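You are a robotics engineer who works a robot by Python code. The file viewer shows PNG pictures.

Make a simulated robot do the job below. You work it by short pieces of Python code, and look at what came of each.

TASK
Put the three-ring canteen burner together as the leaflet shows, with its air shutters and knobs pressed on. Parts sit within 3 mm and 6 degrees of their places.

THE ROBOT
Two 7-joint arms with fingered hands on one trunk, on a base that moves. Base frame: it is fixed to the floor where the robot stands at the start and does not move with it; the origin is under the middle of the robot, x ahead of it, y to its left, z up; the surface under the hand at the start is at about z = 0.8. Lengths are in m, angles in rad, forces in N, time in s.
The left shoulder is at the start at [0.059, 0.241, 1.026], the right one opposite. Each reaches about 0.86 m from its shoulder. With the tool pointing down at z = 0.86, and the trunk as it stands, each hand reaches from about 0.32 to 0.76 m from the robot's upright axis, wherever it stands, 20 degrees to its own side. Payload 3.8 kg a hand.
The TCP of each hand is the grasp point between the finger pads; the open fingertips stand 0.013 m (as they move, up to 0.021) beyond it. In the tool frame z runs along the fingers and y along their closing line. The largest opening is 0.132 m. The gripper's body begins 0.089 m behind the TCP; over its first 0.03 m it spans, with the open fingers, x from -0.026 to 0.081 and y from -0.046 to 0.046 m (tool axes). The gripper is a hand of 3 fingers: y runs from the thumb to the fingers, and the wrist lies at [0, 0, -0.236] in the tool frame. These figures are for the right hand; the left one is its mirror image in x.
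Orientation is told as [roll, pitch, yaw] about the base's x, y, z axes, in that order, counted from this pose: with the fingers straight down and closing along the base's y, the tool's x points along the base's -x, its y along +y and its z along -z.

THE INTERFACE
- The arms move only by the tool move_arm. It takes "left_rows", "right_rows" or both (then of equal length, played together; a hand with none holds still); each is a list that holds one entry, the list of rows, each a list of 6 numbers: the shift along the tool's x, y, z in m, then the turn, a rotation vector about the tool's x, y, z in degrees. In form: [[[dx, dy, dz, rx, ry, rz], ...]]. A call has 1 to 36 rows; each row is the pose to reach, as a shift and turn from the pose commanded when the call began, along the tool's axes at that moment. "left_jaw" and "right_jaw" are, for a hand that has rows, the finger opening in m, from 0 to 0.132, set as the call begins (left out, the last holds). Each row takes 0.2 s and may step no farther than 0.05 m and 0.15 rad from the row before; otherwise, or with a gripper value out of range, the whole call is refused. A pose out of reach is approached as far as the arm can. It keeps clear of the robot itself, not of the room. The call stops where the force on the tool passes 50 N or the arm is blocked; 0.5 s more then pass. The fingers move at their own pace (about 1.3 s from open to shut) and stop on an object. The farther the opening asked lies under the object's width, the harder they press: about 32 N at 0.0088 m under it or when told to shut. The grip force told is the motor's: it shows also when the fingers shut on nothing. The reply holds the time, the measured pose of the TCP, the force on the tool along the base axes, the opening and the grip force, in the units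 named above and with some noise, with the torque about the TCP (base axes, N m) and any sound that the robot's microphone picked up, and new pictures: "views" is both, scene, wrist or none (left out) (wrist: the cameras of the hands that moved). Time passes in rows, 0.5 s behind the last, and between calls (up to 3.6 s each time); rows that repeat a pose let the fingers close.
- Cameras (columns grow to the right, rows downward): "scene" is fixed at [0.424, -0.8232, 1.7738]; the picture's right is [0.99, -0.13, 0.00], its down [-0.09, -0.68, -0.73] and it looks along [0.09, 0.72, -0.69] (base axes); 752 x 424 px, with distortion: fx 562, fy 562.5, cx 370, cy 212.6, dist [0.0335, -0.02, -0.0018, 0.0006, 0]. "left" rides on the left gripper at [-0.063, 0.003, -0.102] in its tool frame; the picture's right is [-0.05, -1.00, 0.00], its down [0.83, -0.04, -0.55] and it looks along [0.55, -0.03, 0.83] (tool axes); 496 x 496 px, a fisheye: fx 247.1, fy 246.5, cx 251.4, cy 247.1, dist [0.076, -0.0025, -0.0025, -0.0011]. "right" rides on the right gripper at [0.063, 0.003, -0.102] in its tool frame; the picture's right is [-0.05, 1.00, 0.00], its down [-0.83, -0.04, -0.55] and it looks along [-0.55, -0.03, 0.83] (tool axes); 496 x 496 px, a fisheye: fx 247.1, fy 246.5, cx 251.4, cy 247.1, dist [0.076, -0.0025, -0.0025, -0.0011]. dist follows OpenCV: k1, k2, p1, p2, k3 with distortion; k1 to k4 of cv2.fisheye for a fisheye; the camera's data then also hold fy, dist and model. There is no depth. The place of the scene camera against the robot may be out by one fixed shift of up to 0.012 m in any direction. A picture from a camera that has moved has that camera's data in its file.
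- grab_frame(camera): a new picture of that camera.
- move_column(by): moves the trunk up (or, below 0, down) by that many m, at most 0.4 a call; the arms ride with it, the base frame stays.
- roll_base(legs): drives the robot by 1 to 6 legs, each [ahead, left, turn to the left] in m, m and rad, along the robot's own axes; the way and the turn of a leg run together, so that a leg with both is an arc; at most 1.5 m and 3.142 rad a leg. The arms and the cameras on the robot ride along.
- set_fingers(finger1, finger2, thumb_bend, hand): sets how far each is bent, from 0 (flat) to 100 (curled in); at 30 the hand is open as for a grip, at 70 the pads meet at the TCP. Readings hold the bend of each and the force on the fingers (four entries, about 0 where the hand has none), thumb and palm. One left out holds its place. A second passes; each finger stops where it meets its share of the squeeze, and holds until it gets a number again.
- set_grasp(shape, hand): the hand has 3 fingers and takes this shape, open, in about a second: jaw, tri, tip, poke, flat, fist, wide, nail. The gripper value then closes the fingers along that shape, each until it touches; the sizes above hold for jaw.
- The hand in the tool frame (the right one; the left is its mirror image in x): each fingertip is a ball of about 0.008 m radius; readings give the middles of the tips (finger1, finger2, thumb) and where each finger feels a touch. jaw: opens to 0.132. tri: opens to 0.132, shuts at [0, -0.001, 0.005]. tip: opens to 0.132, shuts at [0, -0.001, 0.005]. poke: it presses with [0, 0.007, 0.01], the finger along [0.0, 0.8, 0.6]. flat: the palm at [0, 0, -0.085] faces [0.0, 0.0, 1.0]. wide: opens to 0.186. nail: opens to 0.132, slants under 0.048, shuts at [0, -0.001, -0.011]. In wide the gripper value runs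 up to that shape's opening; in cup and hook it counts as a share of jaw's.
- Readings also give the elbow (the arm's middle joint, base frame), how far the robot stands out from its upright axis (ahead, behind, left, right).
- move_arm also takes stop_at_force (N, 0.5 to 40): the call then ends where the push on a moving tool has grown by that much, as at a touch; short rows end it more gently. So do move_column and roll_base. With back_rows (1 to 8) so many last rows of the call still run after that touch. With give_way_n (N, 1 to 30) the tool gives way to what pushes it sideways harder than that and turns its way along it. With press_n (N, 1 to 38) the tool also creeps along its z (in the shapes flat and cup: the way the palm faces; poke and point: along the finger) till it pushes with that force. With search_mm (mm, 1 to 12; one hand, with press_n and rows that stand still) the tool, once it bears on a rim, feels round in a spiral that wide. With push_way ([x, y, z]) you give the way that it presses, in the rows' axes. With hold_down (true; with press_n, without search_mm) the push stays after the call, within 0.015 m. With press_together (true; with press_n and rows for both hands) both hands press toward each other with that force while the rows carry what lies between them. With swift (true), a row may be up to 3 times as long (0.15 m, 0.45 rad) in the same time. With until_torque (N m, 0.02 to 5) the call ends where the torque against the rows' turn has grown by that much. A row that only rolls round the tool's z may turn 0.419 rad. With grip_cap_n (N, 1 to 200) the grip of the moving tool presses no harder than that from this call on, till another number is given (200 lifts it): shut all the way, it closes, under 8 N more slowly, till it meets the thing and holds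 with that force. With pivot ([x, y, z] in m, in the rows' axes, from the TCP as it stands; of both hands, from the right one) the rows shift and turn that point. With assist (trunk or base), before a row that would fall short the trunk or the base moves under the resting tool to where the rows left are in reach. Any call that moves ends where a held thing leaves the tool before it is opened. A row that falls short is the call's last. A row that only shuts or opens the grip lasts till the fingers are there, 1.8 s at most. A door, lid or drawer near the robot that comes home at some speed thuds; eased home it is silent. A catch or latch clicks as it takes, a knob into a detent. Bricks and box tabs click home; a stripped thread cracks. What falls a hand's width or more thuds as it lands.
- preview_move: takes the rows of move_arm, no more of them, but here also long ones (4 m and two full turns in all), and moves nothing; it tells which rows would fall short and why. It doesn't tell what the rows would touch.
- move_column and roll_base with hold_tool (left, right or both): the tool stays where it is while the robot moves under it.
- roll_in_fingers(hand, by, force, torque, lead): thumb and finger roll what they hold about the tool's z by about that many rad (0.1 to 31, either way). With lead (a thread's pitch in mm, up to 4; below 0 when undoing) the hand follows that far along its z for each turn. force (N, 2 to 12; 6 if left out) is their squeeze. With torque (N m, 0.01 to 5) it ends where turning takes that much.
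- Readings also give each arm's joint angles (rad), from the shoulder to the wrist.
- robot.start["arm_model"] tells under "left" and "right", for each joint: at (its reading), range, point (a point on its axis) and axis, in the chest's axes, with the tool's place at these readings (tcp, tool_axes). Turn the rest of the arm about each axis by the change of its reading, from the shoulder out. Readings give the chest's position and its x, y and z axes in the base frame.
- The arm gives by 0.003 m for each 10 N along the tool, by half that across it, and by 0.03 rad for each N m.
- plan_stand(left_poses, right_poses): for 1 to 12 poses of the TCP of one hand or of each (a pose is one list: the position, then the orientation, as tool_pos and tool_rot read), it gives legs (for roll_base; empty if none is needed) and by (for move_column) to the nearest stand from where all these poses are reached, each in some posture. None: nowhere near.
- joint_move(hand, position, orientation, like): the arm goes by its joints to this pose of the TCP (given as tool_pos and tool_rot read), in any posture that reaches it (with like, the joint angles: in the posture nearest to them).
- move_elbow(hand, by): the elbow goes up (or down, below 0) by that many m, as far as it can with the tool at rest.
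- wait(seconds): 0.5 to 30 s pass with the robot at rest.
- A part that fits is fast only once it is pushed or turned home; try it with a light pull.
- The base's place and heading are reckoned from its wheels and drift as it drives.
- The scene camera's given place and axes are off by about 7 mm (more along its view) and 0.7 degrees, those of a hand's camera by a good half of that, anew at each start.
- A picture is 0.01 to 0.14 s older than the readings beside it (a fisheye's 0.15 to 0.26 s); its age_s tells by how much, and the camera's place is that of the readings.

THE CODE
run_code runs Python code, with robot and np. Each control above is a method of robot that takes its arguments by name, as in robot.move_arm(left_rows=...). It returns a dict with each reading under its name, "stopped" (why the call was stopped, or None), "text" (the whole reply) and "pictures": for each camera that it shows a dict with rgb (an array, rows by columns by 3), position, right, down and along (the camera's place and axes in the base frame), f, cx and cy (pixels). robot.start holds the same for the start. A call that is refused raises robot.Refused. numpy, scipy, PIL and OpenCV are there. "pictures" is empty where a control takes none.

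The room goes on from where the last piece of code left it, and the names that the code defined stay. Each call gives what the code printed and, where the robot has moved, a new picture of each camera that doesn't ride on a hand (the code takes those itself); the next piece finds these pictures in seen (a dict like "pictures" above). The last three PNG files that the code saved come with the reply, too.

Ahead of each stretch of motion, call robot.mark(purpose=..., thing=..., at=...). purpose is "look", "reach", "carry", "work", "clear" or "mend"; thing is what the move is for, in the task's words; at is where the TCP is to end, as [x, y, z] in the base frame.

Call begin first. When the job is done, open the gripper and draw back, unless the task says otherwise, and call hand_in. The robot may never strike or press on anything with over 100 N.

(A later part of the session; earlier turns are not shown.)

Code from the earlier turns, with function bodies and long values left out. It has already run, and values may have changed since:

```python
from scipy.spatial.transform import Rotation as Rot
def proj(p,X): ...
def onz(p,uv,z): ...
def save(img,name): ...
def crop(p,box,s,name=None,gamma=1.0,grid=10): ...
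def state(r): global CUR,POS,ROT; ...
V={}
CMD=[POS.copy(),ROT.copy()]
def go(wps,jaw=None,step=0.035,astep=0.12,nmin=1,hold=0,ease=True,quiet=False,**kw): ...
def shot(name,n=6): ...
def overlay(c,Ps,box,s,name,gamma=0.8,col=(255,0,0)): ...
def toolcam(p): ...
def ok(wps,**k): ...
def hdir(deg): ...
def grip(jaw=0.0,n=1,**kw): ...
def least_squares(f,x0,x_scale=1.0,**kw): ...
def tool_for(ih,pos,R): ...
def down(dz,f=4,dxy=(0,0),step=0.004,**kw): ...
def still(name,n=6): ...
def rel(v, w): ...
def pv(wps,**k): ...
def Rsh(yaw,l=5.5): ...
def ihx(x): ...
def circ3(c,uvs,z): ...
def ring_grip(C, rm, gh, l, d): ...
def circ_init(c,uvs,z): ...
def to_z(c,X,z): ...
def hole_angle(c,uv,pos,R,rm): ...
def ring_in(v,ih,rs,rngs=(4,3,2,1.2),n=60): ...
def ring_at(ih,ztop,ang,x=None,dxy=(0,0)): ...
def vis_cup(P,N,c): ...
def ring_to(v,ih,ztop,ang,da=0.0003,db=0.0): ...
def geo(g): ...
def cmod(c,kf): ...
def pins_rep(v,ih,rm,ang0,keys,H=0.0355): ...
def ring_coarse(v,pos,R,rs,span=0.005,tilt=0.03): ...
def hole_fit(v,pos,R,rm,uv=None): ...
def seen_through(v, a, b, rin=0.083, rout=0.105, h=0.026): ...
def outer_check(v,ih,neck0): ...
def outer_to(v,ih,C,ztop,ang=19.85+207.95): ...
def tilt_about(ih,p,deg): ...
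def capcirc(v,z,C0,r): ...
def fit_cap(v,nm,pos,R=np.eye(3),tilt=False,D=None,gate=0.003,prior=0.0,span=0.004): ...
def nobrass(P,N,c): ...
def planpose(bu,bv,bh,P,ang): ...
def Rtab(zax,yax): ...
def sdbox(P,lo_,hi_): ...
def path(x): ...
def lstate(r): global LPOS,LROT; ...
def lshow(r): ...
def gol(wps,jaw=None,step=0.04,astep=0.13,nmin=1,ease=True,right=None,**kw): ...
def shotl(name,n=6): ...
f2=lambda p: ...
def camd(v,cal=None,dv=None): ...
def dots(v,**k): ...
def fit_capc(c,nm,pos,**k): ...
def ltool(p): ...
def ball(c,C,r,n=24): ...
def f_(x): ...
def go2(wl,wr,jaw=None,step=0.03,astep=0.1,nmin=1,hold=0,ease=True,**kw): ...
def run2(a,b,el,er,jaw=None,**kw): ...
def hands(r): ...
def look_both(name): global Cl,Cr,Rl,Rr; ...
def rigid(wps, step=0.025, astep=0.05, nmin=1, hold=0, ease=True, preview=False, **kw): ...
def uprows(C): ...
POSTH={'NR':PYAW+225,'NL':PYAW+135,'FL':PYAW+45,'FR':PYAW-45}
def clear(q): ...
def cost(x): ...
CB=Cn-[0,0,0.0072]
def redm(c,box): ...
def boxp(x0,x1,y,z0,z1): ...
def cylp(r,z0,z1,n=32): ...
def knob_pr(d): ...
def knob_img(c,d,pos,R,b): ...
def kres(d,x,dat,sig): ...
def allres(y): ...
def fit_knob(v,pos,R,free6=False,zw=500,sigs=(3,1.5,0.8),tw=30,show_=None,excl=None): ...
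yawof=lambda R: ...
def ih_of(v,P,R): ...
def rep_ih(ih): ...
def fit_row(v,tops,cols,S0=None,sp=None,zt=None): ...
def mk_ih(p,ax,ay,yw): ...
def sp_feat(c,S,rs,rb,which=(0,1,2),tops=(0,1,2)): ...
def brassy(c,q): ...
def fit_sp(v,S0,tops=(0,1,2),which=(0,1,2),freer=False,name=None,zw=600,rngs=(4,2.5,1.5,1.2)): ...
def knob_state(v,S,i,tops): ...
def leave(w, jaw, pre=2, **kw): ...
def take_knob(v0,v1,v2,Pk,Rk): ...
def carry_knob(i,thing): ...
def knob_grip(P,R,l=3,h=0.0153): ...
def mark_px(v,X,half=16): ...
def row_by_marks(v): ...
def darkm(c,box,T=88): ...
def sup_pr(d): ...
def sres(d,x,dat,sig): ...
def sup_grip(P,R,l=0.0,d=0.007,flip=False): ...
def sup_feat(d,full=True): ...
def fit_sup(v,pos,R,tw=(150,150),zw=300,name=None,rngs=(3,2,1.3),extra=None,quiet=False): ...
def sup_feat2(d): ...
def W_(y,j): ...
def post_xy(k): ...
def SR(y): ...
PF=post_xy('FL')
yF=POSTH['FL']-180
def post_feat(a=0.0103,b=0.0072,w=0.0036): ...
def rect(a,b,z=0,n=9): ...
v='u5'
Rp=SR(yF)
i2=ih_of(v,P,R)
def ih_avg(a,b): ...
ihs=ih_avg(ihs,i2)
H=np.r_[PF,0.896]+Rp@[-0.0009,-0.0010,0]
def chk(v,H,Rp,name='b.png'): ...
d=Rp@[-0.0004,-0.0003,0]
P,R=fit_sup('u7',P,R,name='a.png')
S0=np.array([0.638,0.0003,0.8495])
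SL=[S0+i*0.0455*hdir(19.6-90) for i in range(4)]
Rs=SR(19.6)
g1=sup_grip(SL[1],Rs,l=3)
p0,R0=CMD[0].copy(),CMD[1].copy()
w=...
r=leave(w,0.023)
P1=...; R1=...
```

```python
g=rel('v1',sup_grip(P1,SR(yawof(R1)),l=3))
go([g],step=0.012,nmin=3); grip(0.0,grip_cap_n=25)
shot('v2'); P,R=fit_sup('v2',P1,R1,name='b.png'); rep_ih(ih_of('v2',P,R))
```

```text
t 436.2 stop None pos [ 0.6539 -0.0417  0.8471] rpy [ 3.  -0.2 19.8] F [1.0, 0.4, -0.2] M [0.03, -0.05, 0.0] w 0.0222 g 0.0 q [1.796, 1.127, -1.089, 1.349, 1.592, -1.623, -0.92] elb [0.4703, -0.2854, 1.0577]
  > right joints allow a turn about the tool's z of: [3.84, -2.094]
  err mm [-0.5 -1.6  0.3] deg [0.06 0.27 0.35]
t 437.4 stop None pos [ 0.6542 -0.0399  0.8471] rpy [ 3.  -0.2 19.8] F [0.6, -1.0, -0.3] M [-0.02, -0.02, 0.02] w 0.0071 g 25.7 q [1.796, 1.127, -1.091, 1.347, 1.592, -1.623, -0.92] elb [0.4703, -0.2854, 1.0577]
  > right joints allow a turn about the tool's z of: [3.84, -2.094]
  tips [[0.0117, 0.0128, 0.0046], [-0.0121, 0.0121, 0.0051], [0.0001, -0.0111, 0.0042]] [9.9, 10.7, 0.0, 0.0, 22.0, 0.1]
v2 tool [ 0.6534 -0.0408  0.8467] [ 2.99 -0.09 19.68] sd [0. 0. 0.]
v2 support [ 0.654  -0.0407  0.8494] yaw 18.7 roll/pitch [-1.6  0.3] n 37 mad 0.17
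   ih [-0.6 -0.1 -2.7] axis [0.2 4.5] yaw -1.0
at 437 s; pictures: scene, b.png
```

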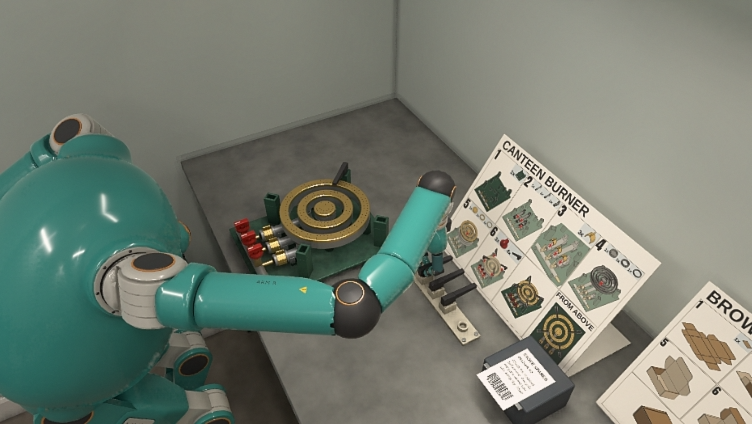

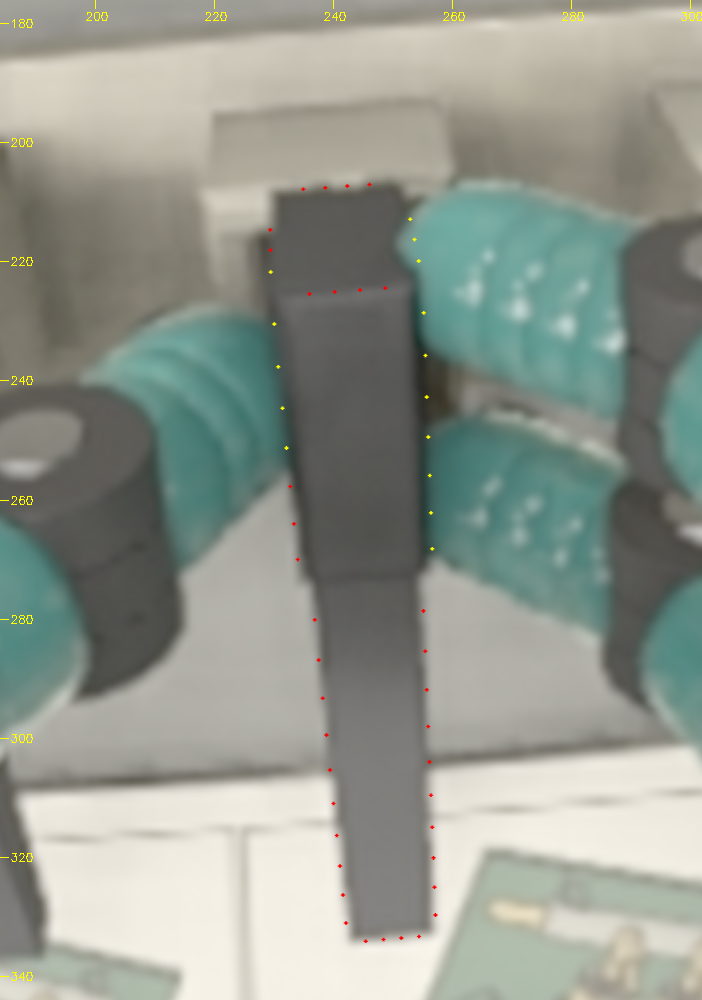

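```python
ihs=ih_of('v2',P,R)
PN=post_xy('NL'); yN=POSTH['NL']-180; Rp=SR(yN)
robot.mark(purpose='carry',thing='second pan support to the near-left post',at=[float(v) for v in tool_for(ihs,np.r_[PN,0.917],Rp)[0]])
r=go([(CMD[0]+[0,0,0.028],CMD[1])],step=0.007,ease=False,stop_at_force=8)
if r['stopped'] is None:
    w=[tool_for(ihs,[0.650,-0.038,0.925],SR(18)),tool_for(ihs,[0.60,0.0,0.966],SR(8)),tool_for(ihs,[0.38,0.15,0.968],SR(-20)),tool_for(ihs,[PN[0],PN[1],0.955],Rp)]
    if ok(w):
        go(w); still('v3')
        v='v3'; p=V[v]; c=camd(v)
        P,R=fit_sup(v,p['tp']+p['tR']@ihs[0],p['tR']@ihs[1],name='a.png'); rep_ih(ih_of(v,P,R)); rep_ih(ihs)
        D=dots(v)
        for nm in ['mid','disc']: cc=fit_cap(v,nm,np.r_[CB[:2],0.898],D=D)
        H=np.r_[PN,0.897]; chk(v,H,Rp); crop(V[v],(0,0,496,496),2,'c.png',0.7,grid=50)
```

```text
t 439.0 stop None pos [ 0.6528 -0.0402  0.875 ] rpy [ 3.2 -0.2 19.4] F [-0.3, 0.2, -1.5] M [0.0, 0.03, 0.0] w 0.007 g 24.6 q [1.836, 1.133, -1.07, 1.34, 1.607, -1.677, -0.911] elb [0.4685, -0.2816, 1.068]
  > right joints allow a turn about the tool's z of: [3.84, -2.094]
  err mm [-1.6 -0.1  0.2] deg [ 0.23  0.33 -0.05]
t 442.5 stop None pos [0.327  0.1872 0.9533] rpy [  4.6   0.6 -23.8] F [0.5, 0.0, -2.2] M [-0.02, -0.02, 0.03] w 0.0073 g 25.0 q [2.185, 0.586, -1.098, 1.85, 1.742, -1.705, 0.984] elb [0.4542, -0.0904, 1.1264]
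  > right joints allow a turn about the tool's z of: [2.094, -4.014]
  err mm [-0.5 -0.1  1. ] deg [0.19 0.34 0.34]
F [0.4, 0.2, -1.5] M [0.0, 0.05, -0.02] w 0.0073 g 25.3
v3 tool [0.3262 0.1871 0.9527] [  4.55   0.76 -23.85] sd [0. 0. 0.]
v3 support [0.3264 0.1878 0.9578] yaw -24.3 roll/pitch [-7.  -3.1] n 35 mad 0.16
   ih [ 0.2  1.1 -5.1] axis [-2.4 11.5] yaw -0.6
   ih [-0.6 -0.1 -2.7] axis [0.2 4.5] yaw -1.0
v3 mid [0.4494 0.1268 0.8964] tilt [0. 0.] n 56 / 60 mad 0.109
v3 disc [0.4466 0.1282 0.8978] tilt [-0. -0.] n 13 / 13 mad 0.121
peg vs hole [-1.4 -0.7 19.3] head [-1.  -0.7 58.3] rot [-0.   0.6  0.3]
at 443 s; pictures: scene, a.png, b.png, c.png
```

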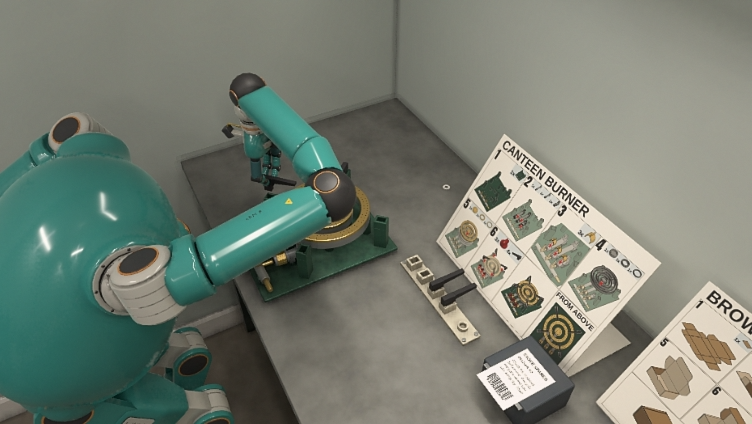

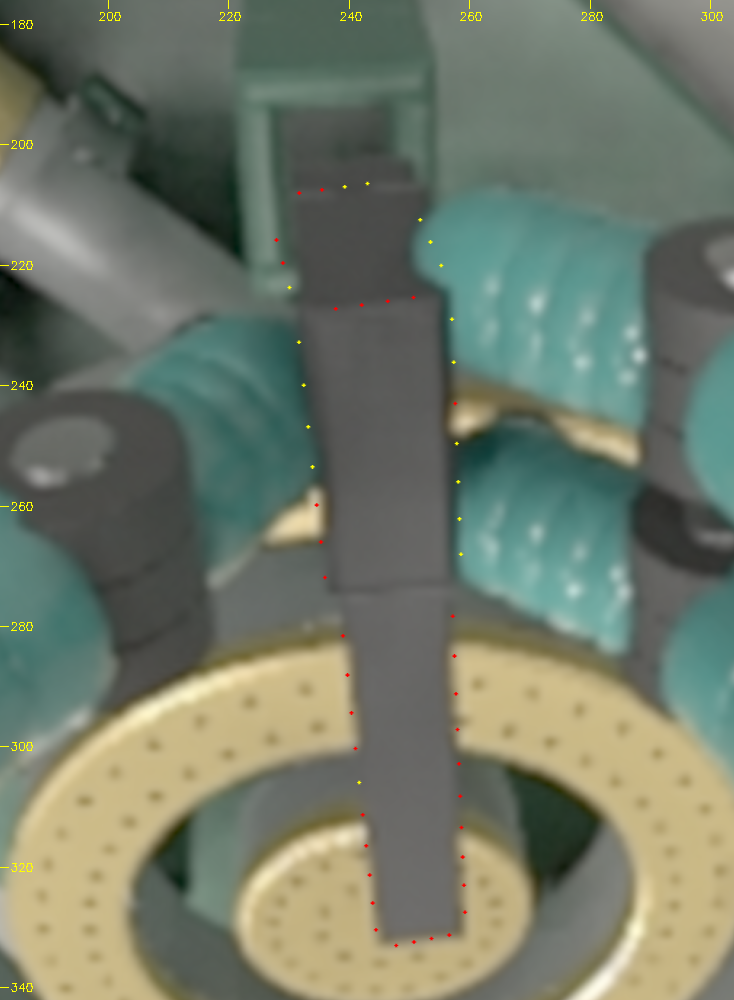

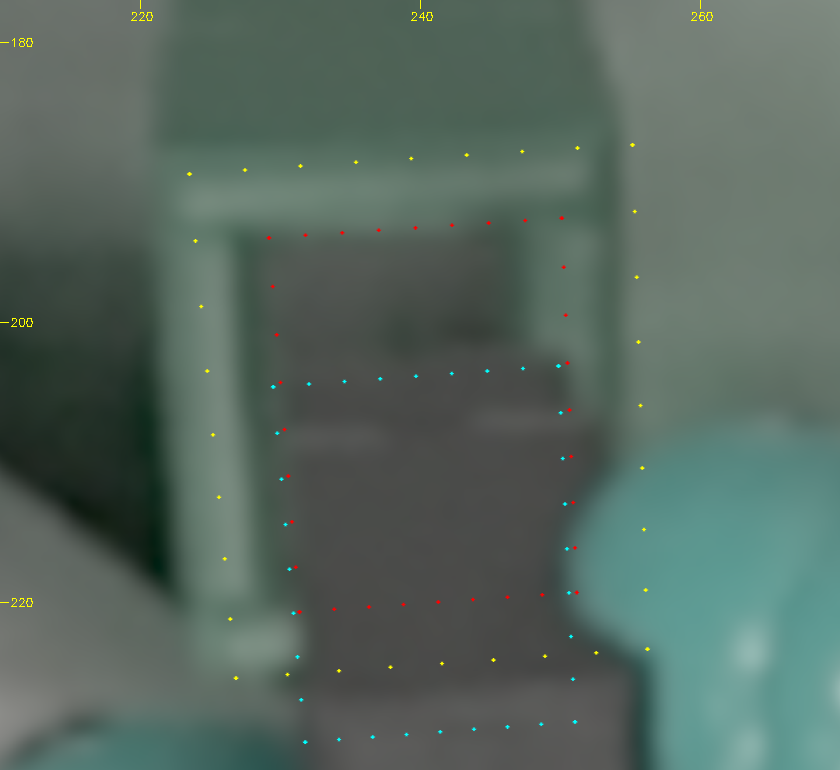

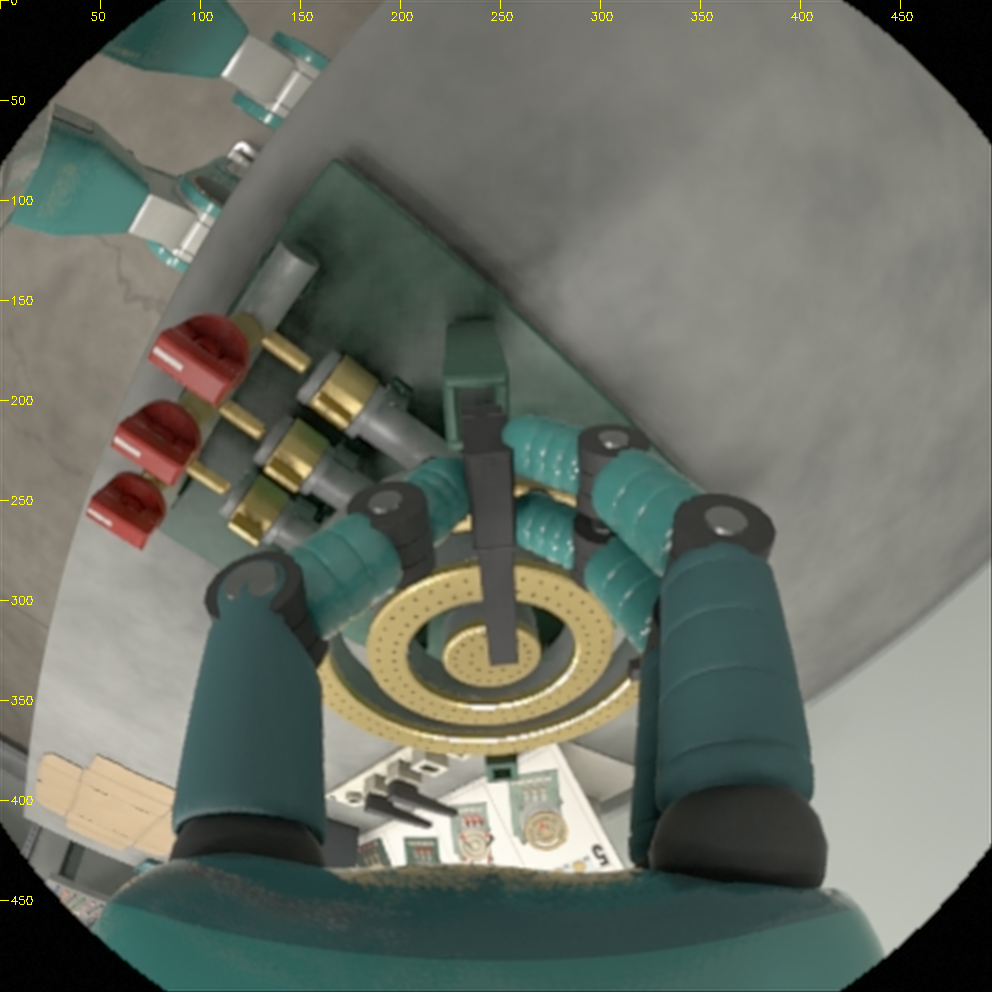

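```python
def enh(v,box,s,lo=8,hi=120):
    q=dict(V[v]); q['rgb']=np.clip((V[v]['rgb']-lo)/(hi-lo),0,1)*255; return crop(q,box,s,None,0.8,grid=5)
save(np.hstack([enh('u5',(218,183,262,240),16),enh('v3',(218,183,262,240),16)]),'a.png')
save(np.hstack([enh('u5',(228,262,268,340),12,8,220),enh('v2',(228,262,268,340),12,8,220),enh('v3',(228,262,268,340),12,8,220)]),'b.png')
print(CUR['right_fingertips'],V['u5']['tips'])
```

```text
[[0.0121, 0.0119, 0.0047], [-0.0121, 0.0121, 0.0051], [0.0006, -0.01, 0.0044]] [[ 0.0113  0.01    0.0052]
 [-0.0126  0.0099  0.0052]
 [ 0.001  -0.0134  0.0036]]
at 443 s; pictures: a.png, b.png
```

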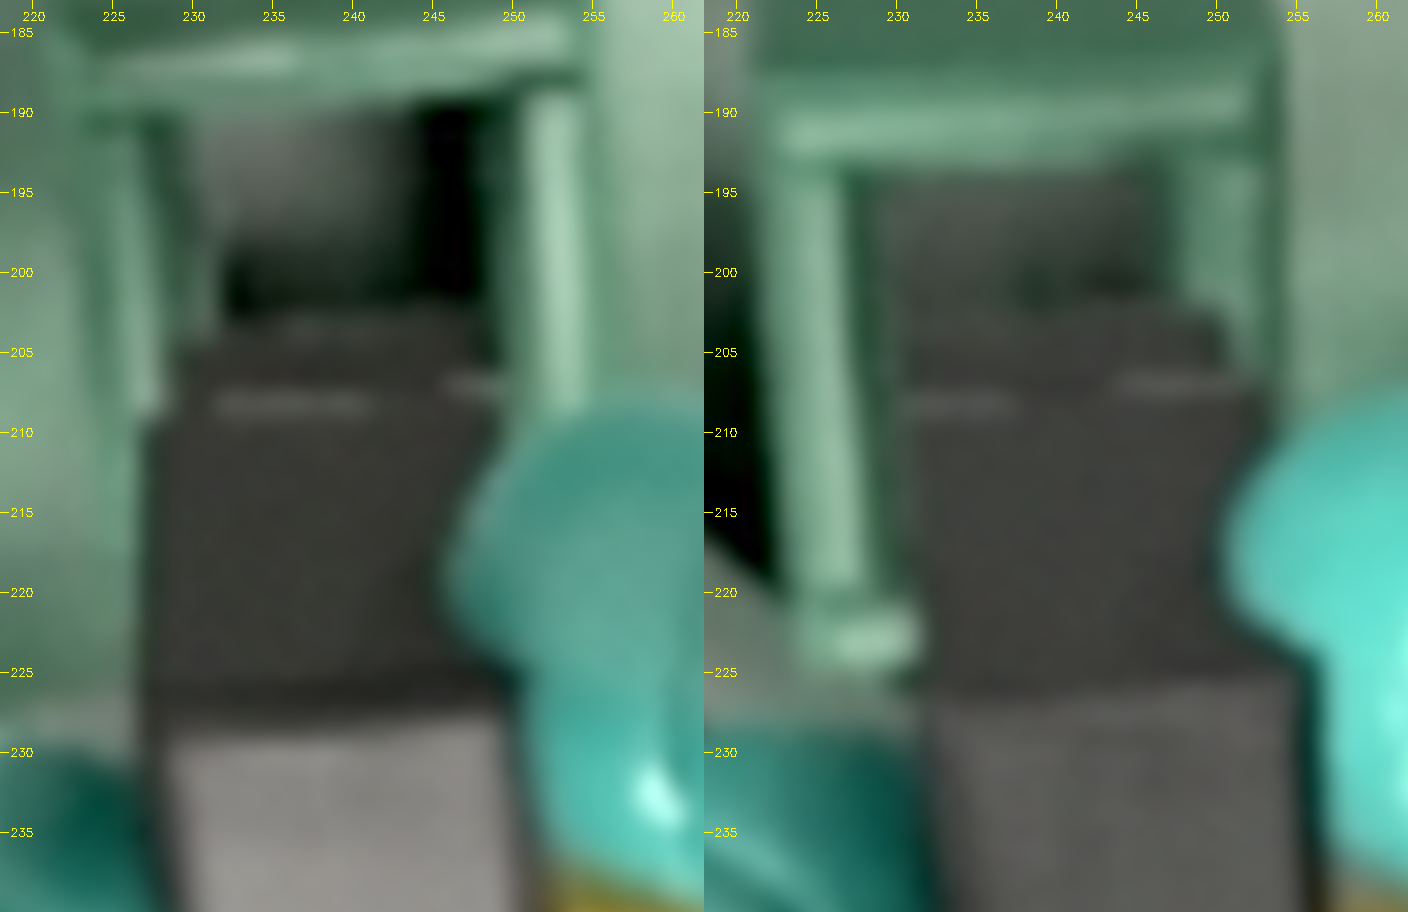

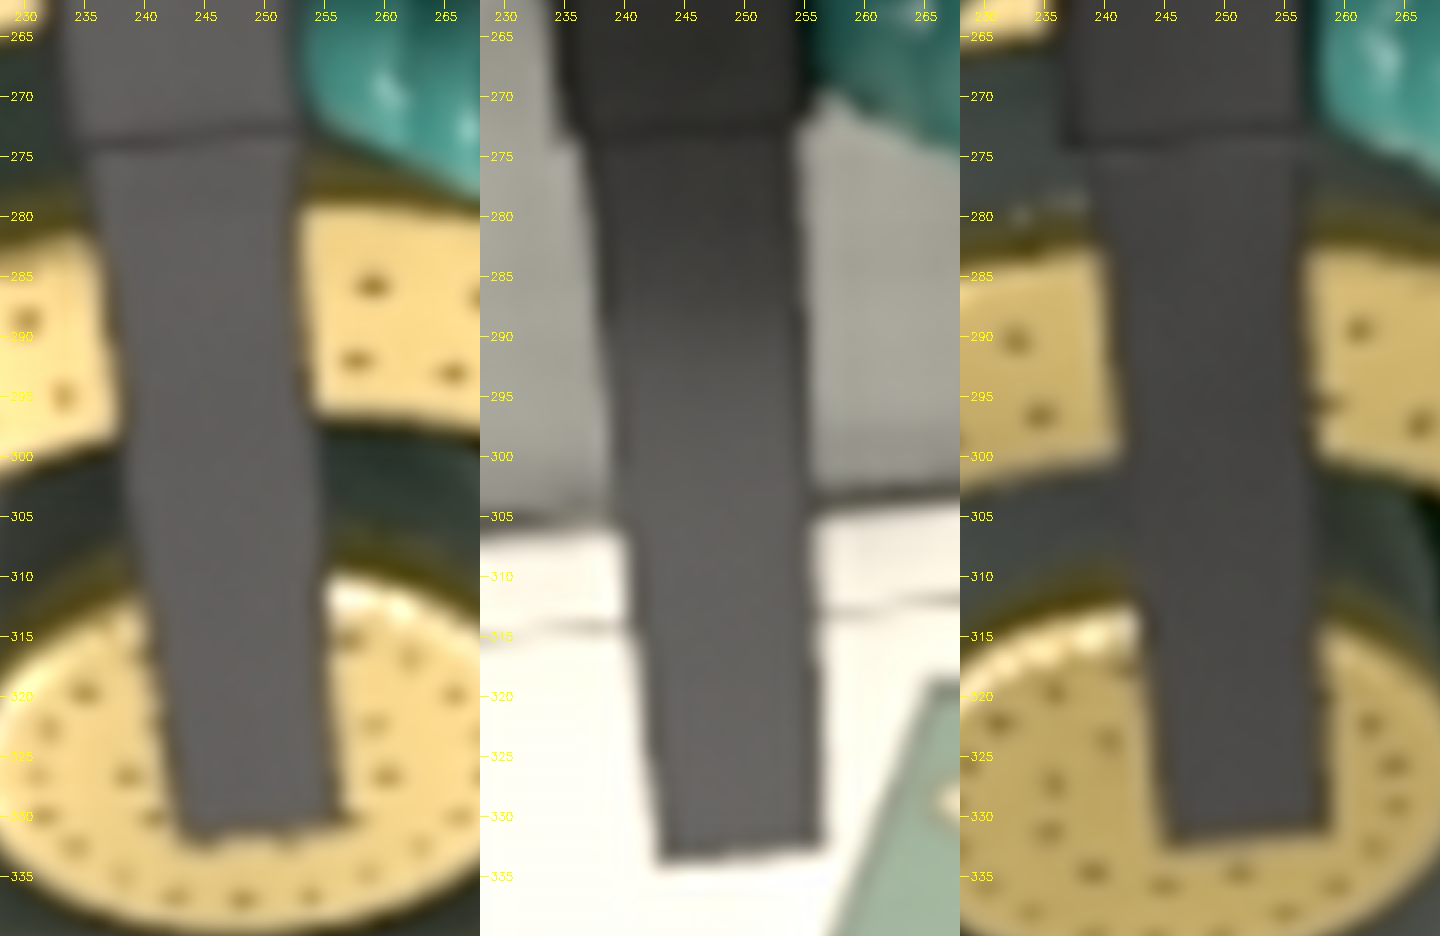

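```python
ih0=mk_ih([-1.6,-1.4,-2.8],-1.8,3.4,0.0)
KP=np.array([[-0.015,0,0],[-0.015,0,-0.02],[-0.009,0,-0.039],[0.015,0,0],[0.067,0,0]])
def ih_diff(dpx):
    c=toolcam(V['u5']); u0=proj(c,KP@ih0[1].T+ih0[0])+np.array(dpx)
    def ap(x): return ih0[0]+x[:3],ih0[1]@Rot.from_rotvec(x[3:]*20).as_matrix()
    def f(x):
        P,R=ap(x); return np.r_[(proj(c,KP@R.T+P)-u0).ravel(),x[2]*300,x[4]*200]
    s=least_squares(f,np.zeros(6),x_scale=0.001); print('res',s.fun.round(2)); i=ap(s.x); rep_ih(i); return i
ihs=ih_diff([(4.9,-0.7),(3.2,-0.2),(1.7,-0.5),(3.8,0.1),(2.3,0.2)])
c=camd('v3')
for zz in (0.897,0.896):
  print([(((onz(c,uv,zz)-np.r_[PN,zz])@Rp)*1000).round(1) for uv in [(226.3,194),(250.3,192.3),(221.5,188.5),(254,186.5),(224,225)]])
c=camd('u5'); Rq=SR(yF); H0=np.r_[PF,0.896]+Rq@[-0.0009,-0.0010,0]
print([(((onz(c,uv,0.896)-H0)@Rq)*1000).round(1) for uv in [(226.8,190.3),(250.3,188.7),(222,185),(255,182.8)]])
print((np.r_[0.4490,0.1272,0]-np.r_[CB[:2],0])@Rp*1000)
```

```text
res [ 0.03  0.21 -0.04 -0.24  0.03  0.18 -0.02 -0.2   0.    0.04 -0.16 -0.  ]
   ih [-1.2  0.8 -3.3] axis [-1.8  5.1] yaw -0.6
[array([-10.4,  -9.2,   0. ]), array([-10.5,   7.4,   0. ]), array([-14.6, -12.1,   0. ]), array([-14.5,  10. ,   0. ]), array([ 13.4, -12.8,   0. ])]
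[array([-10. ,  -9.2,   0. ]), array([-10.1,   7.4,   0. ]), array([-14.3, -12.2,   0. ]), array([-14.2,  10.1,   0. ]), array([ 13.9, -12.9,   0. ])]
[array([-10.5,  -8.1,   0. ]), array([-10.3,   7.8,   0. ]), array([-14.6, -10.9,   0. ]), array([-14.3,  11.2,   0. ])]
[-0.05583405 -2.52790111  0.        ]
at 443 s; pictures: none, as the robot has not moved
```

```python
H=np.r_[PN,0.8965]+Rp@[-0.0001,-0.0010,0]; Rp=SR(yN-0.6)
w=[rel('v3',tool_for(ihs,H+[0,0,0.039+0.004],Rp))]
go(w,step=0.006,nmin=3,hold=2); shot('v4'); chk('v4',H,Rp)
save(np.hstack([enh('u6',(215,188,259,240),16),enh('v4',(215,188,259,240),16)]),'a.png')
```

```text
t 444.3 stop None pos [0.3263 0.1857 0.9356] rpy [  5.   -1.9 -25.3] F [-0.5, 0.0, -1.0] M [0.04, -0.01, -0.01] w 0.0073 g 25.4 q [2.178, 0.574, -1.134, 1.885, 1.691, -1.7, 1.04] elb [0.4589, -0.0855, 1.1218]
  > right joints allow a turn about the tool's z of: [1.92, -4.014]
  err mm [-1.2 -0.5 -0.1] deg [0.05 0.44 0.28]
v4 tool [0.326  0.1852 0.9364] [  4.96  -1.9  -25.41] sd [0. 0. 0.]
peg vs hole [ 0.2 -0.9  4.3] head [ 0.2 -0.8 43.3] rot [-0.2 -0.1 -0.1]
at 444 s; pictures: scene, b.png, a.png
```

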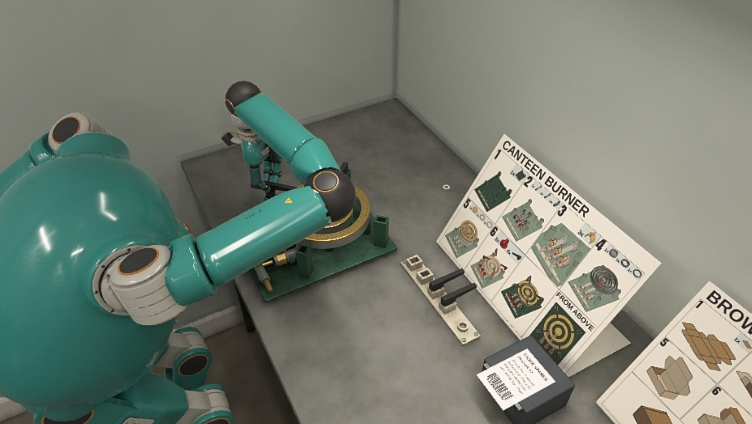

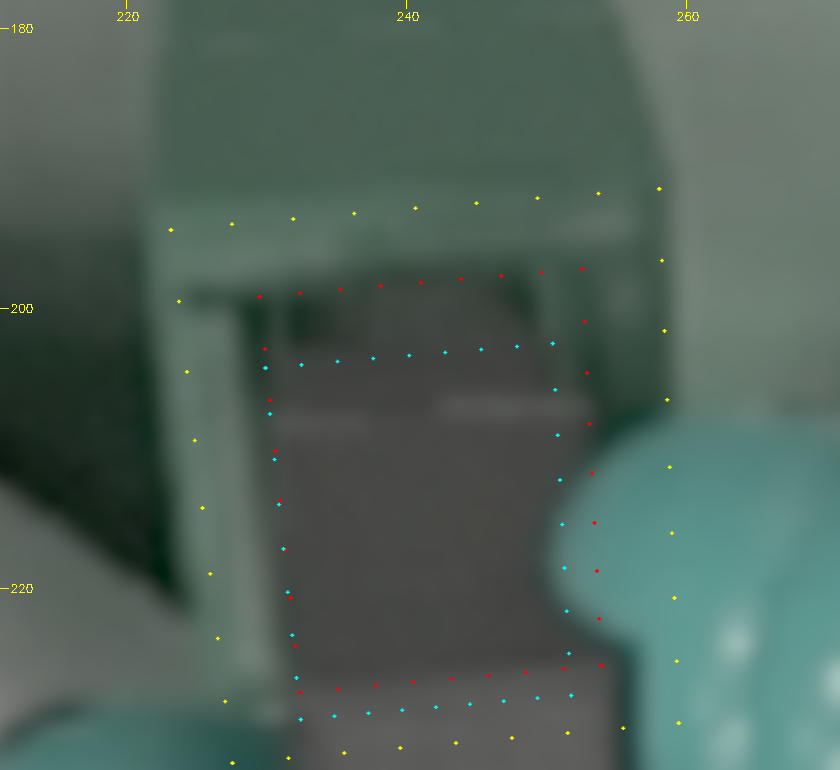

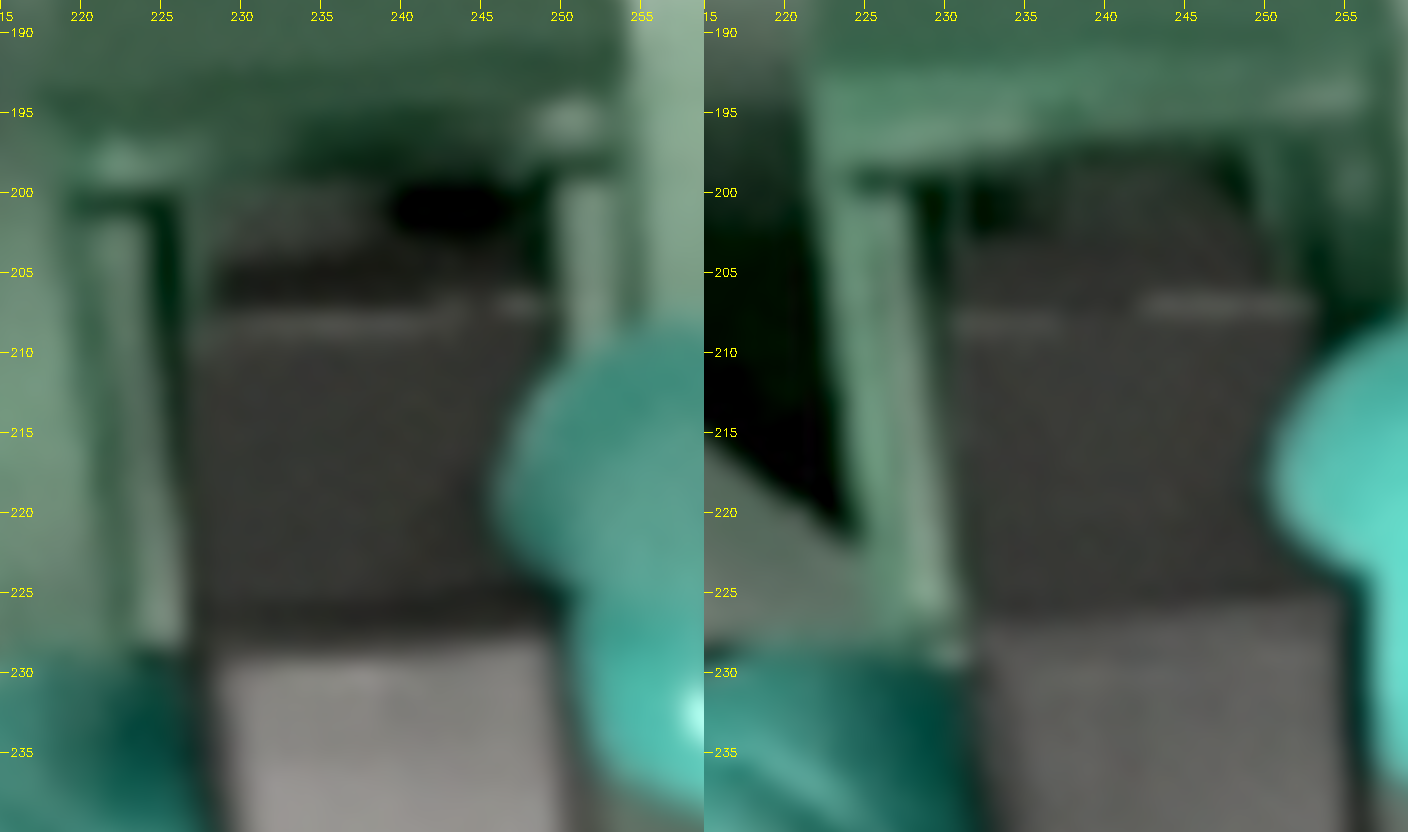

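```python
d=Rp@[-0.0005,0.0005,0]
down(0.027,5,d[:2]); still('v5'); P,R=chk('v5',H,Rp); P,R=fit_sup('v5',P,R,name='a.png'); rep_ih(ih_of('v5',P,R)); fit_cap('v5','mid',np.r_[CB[:2],0.898]);
```

```text
t 446.4 stop stopped in row 7 (right hand): the force on the tool changed by as much as was asked; the commanded pose now lies on the row's line, as far along as the tool got pos [0.3266 0.1863 0.9156] rpy [  5.   -1.9 -25.3] F [0.5, -0.6, 1.2] M [0.03, 0.0, -0.02] w 0.0073 g 25.0 q [2.161, 0.578, -1.206, 1.902, 1.662, -1.632, 1.042] elb [0.4593, -0.0857, 1.1187]
  > right joints allow a turn about the tool's z of: [1.92, -4.014]
  > stopped in row 7 (right hand): the force on the tool changed by as much as was asked; the commanded pose now lies on the row's line, as far along as the tool got
F [0.5, 0.1, 1.4] M [0.02, 0.03, 0.01] w 0.0073 g 25.0
v5 tool [0.3263 0.1872 0.9138] [  4.91  -1.96 -25.32] sd [0. 0. 0.]
peg vs hole [ -0.3   1.  -18.2] head [-0.4  1.1 20.8] rot [-0.2 -0.2 -0.1]
v5 support [0.3272 0.187  0.9173] yaw -25.8 roll/pitch [-0.4  1.1] n 33 mad 0.17
   ih [-1.   0.5 -3.4] axis [-0.9  5.3] yaw -0.6
v5 mid [0.4494 0.1281 0.8975] tilt [0. 0.] n 56 / 63 mad 0.117
at 447 s; pictures: scene, b.png, a.png
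```

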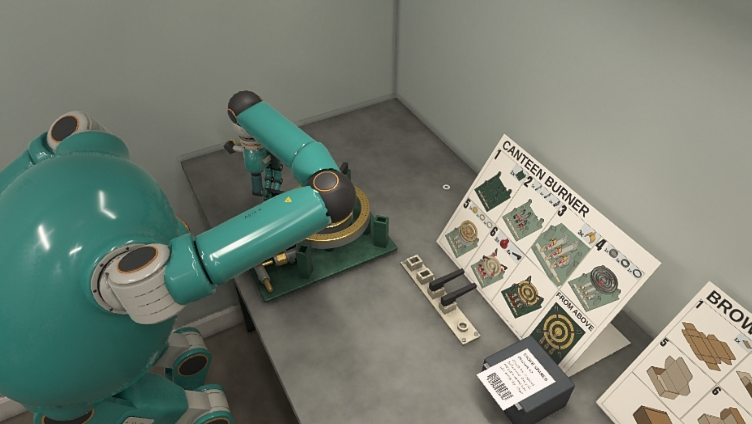

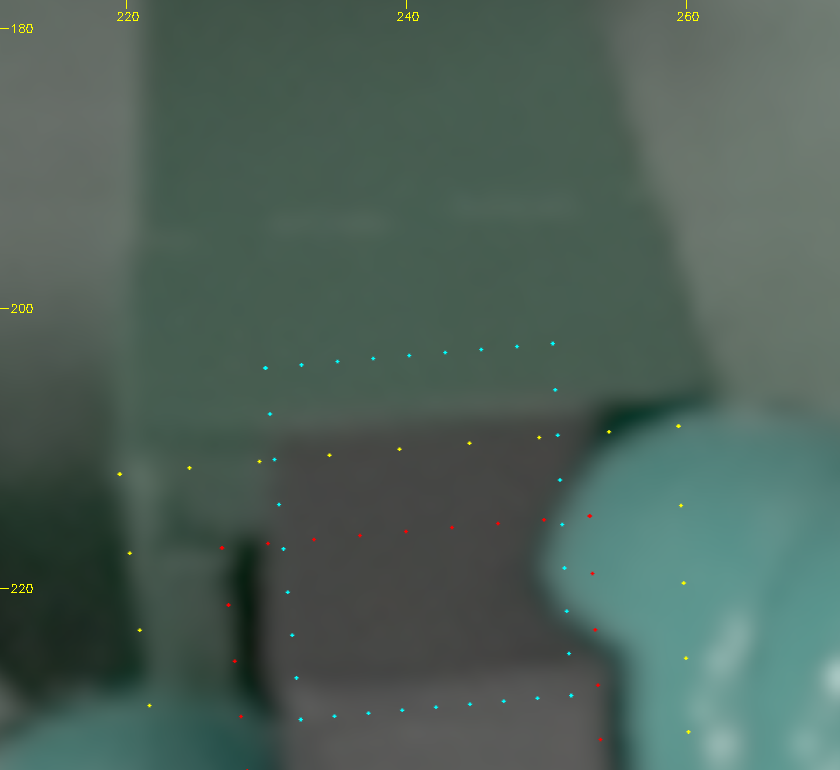

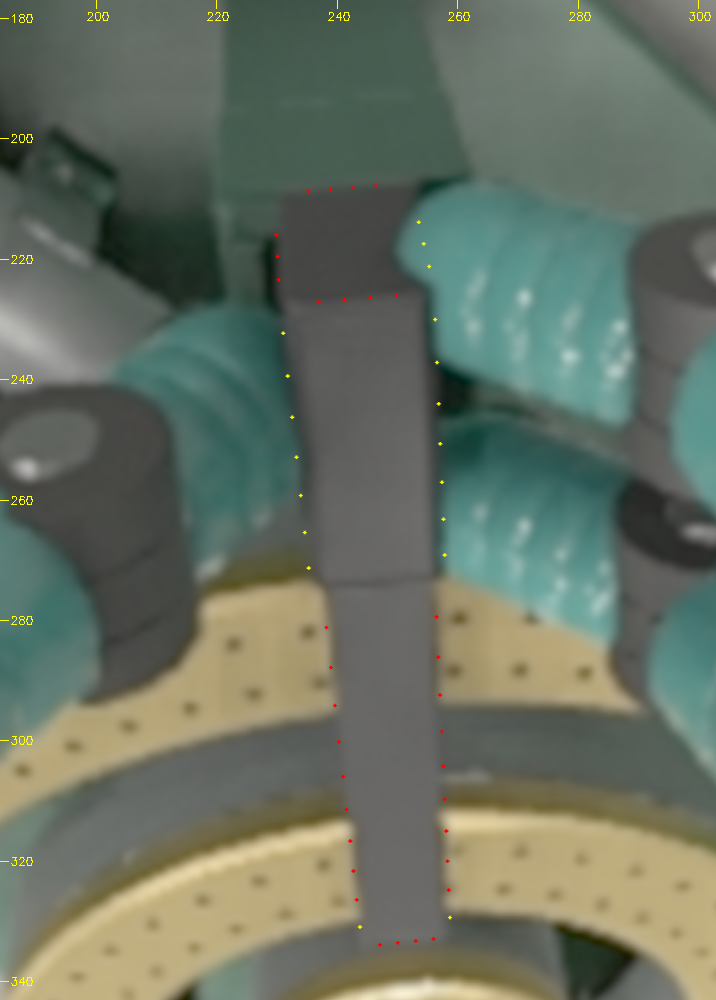

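```python
SL[2]=SL[2]+[0.0005,0.0005,-0.0003]; SL[3]=SL[3]+[0.0005,0.0005,-0.0003]
g1=sup_grip(SL[2],Rs,l=3)
p0,R0=CMD[0].copy(),CMD[1].copy()
w=[(p0,R0),(p0+[0,0,0.035],R0),(np.array([0.38,0.14,0.962]),Rsh(-17,3)),(np.array([0.635,-0.05,0.935]),Rsh(15,3)),(g1[0]+[0,0,0.032],g1[1])]
robot.mark(purpose='reach',thing='third pan support in the rack',at=[float(v) for v in g1[0]])
r=leave(w,0.023)
if r is not None:
    still('w1'); P1,R1=fit_sup('w1',SL[2],Rs,name='b.png'); crop(V['w1'],(0,0,496,496),2,'a.png',0.7,grid=50)
    PR=post_xy('FR'); yR=POSTH['FR']+180
    w=[tool_for(ih0,[0.665,-0.083,0.925],SR(22)),tool_for(ih0,[0.635,-0.035,0.964],SR(60)),tool_for(ih0,[0.58,0.06,0.962],SR(140)),tool_for(ih0,[PR[0],PR[1],0.955],SR(yR)),tool_for(ih0,[PR[0],PR[1],0.915],SR(yR))]
    pv(w)
```

```text
t 451.8 stop None pos [ 0.6674 -0.0859  0.8786] rpy [ 2.9 -0.1 19.4] F [0.6, 0.2, 0.5] M [-0.02, -0.03, -0.01] w 0.023 g 0.0 q [1.815, 1.213, -1.093, 1.314, 1.635, -1.66, -1.016] elb [0.4621, -0.3066, 1.0786]
  > right joints allow a turn about the tool's z of: [4.014, -1.92]
F [0.6, 0.0, -0.5] M [0.02, -0.02, 0.0] w 0.023 g 0.1
w1 tool [ 0.6674 -0.0862  0.8796] [ 2.93 -0.03 19.36] sd [0. 0. 0.]
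w1 support [ 0.6693 -0.0849  0.8509] yaw 19.7 roll/pitch [-0.7  0.1] n 47 mad 0.2
every row is in reach
at 452 s; pictures: scene, b.png, a.png
```

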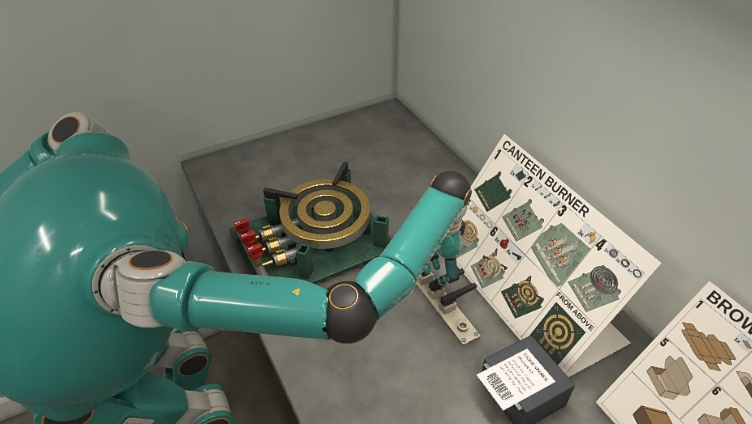

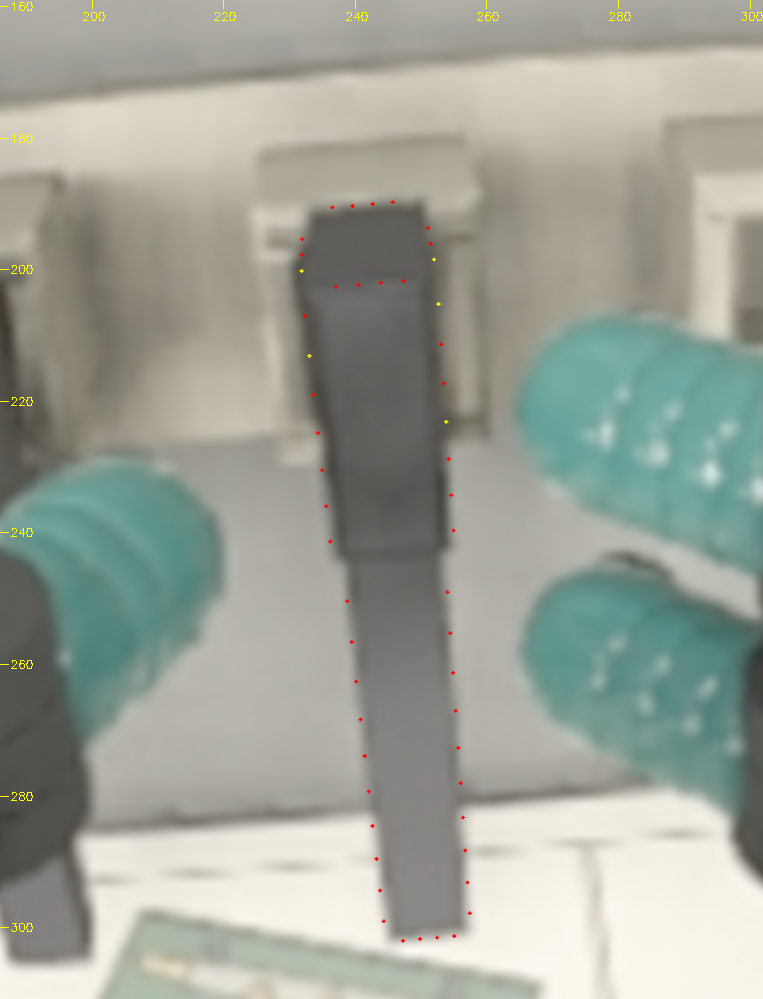

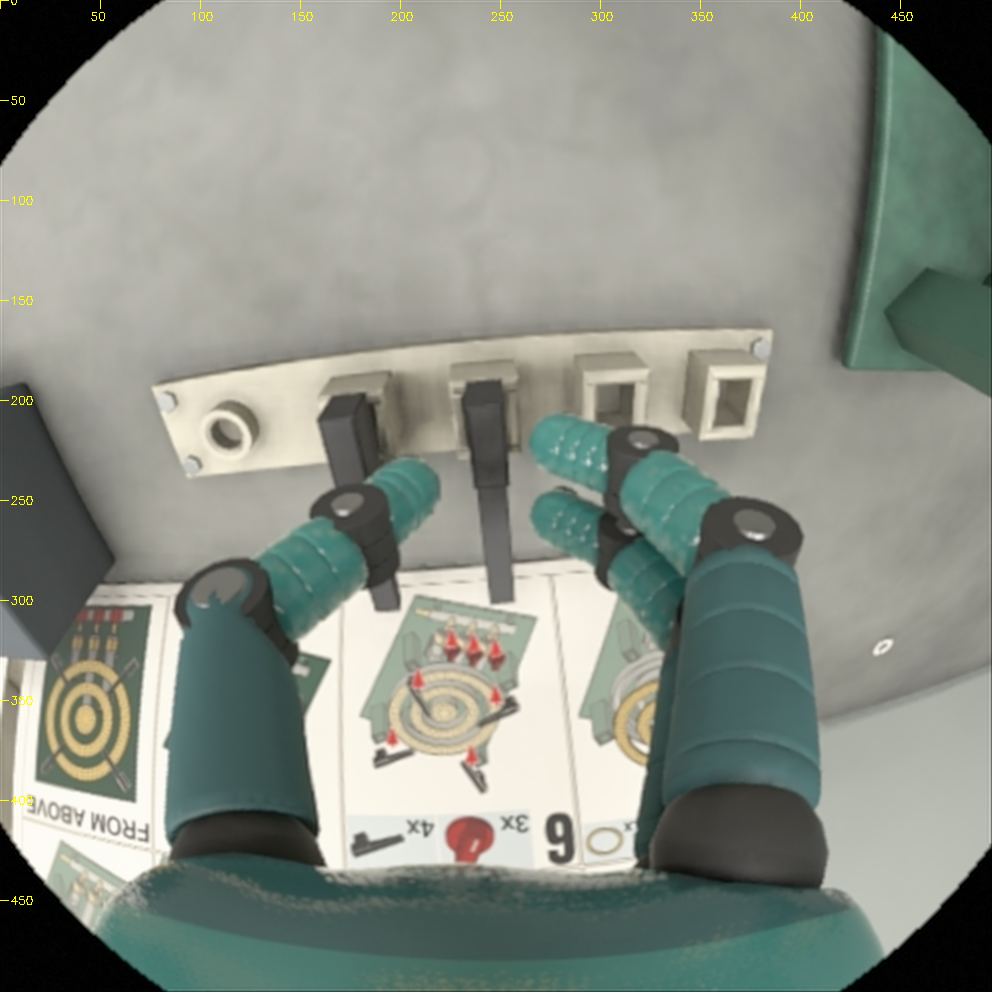

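```python
g=rel('w1',sup_grip(P1-[0,0,0.0007],SR(yawof(R1)),l=3))
go([g],step=0.012,nmin=3); grip(0.0,grip_cap_n=25)
shot('w2'); P,R=fit_sup('w2',P1,R1,name='b.png'); rep_ih(ih_of('w2',P,R))
```

```text
t 453.2 stop None pos [ 0.67   -0.0834  0.8466] rpy [ 2.9 -0.1 19.8] F [0.3, -0.2, -0.2] M [0.02, -0.01, 0.0] w 0.023 g 0.0 q [1.761, 1.196, -1.098, 1.316, 1.609, -1.604, -1.025] elb [0.4633, -0.3084, 1.0629]
  > right joints allow a turn about the tool's z of: [4.014, -1.92]
  err mm [-0.3 -1.6 -0.3] deg [-0.11 -0.13 -0.14]
t 454.7 stop None pos [ 0.6699 -0.0834  0.8462] rpy [ 2.9  0.  19.8] F [0.6, 0.1, -0.7] M [0.0, 0.0, 0.02] w 0.0076 g 24.7 q [1.759, 1.196, -1.098, 1.316, 1.609, -1.604, -1.025] elb [0.4633, -0.3084, 1.0629]
  > right joints allow a turn about the tool's z of: [4.014, -1.92]
  tips [[0.0119, 0.0114, 0.006], [-0.0116, 0.0107, 0.0046], [-0.0003, -0.0125, 0.0028]] [11.2, 12.3, 0.0, 0.0, 23.3, 0.1]
w2 tool [ 0.6669 -0.0843  0.8449] [ 2.92  0.18 19.84] sd [0. 0. 0.]
w2 support [ 0.671  -0.0838  0.8463] yaw 19.1 roll/pitch [-3.9  3.1] n 35 mad 0.18
   ih [-4.  -0.9 -1.5] axis [3.2 6.8] yaw -0.6
at 455 s; pictures: scene, b.png
```

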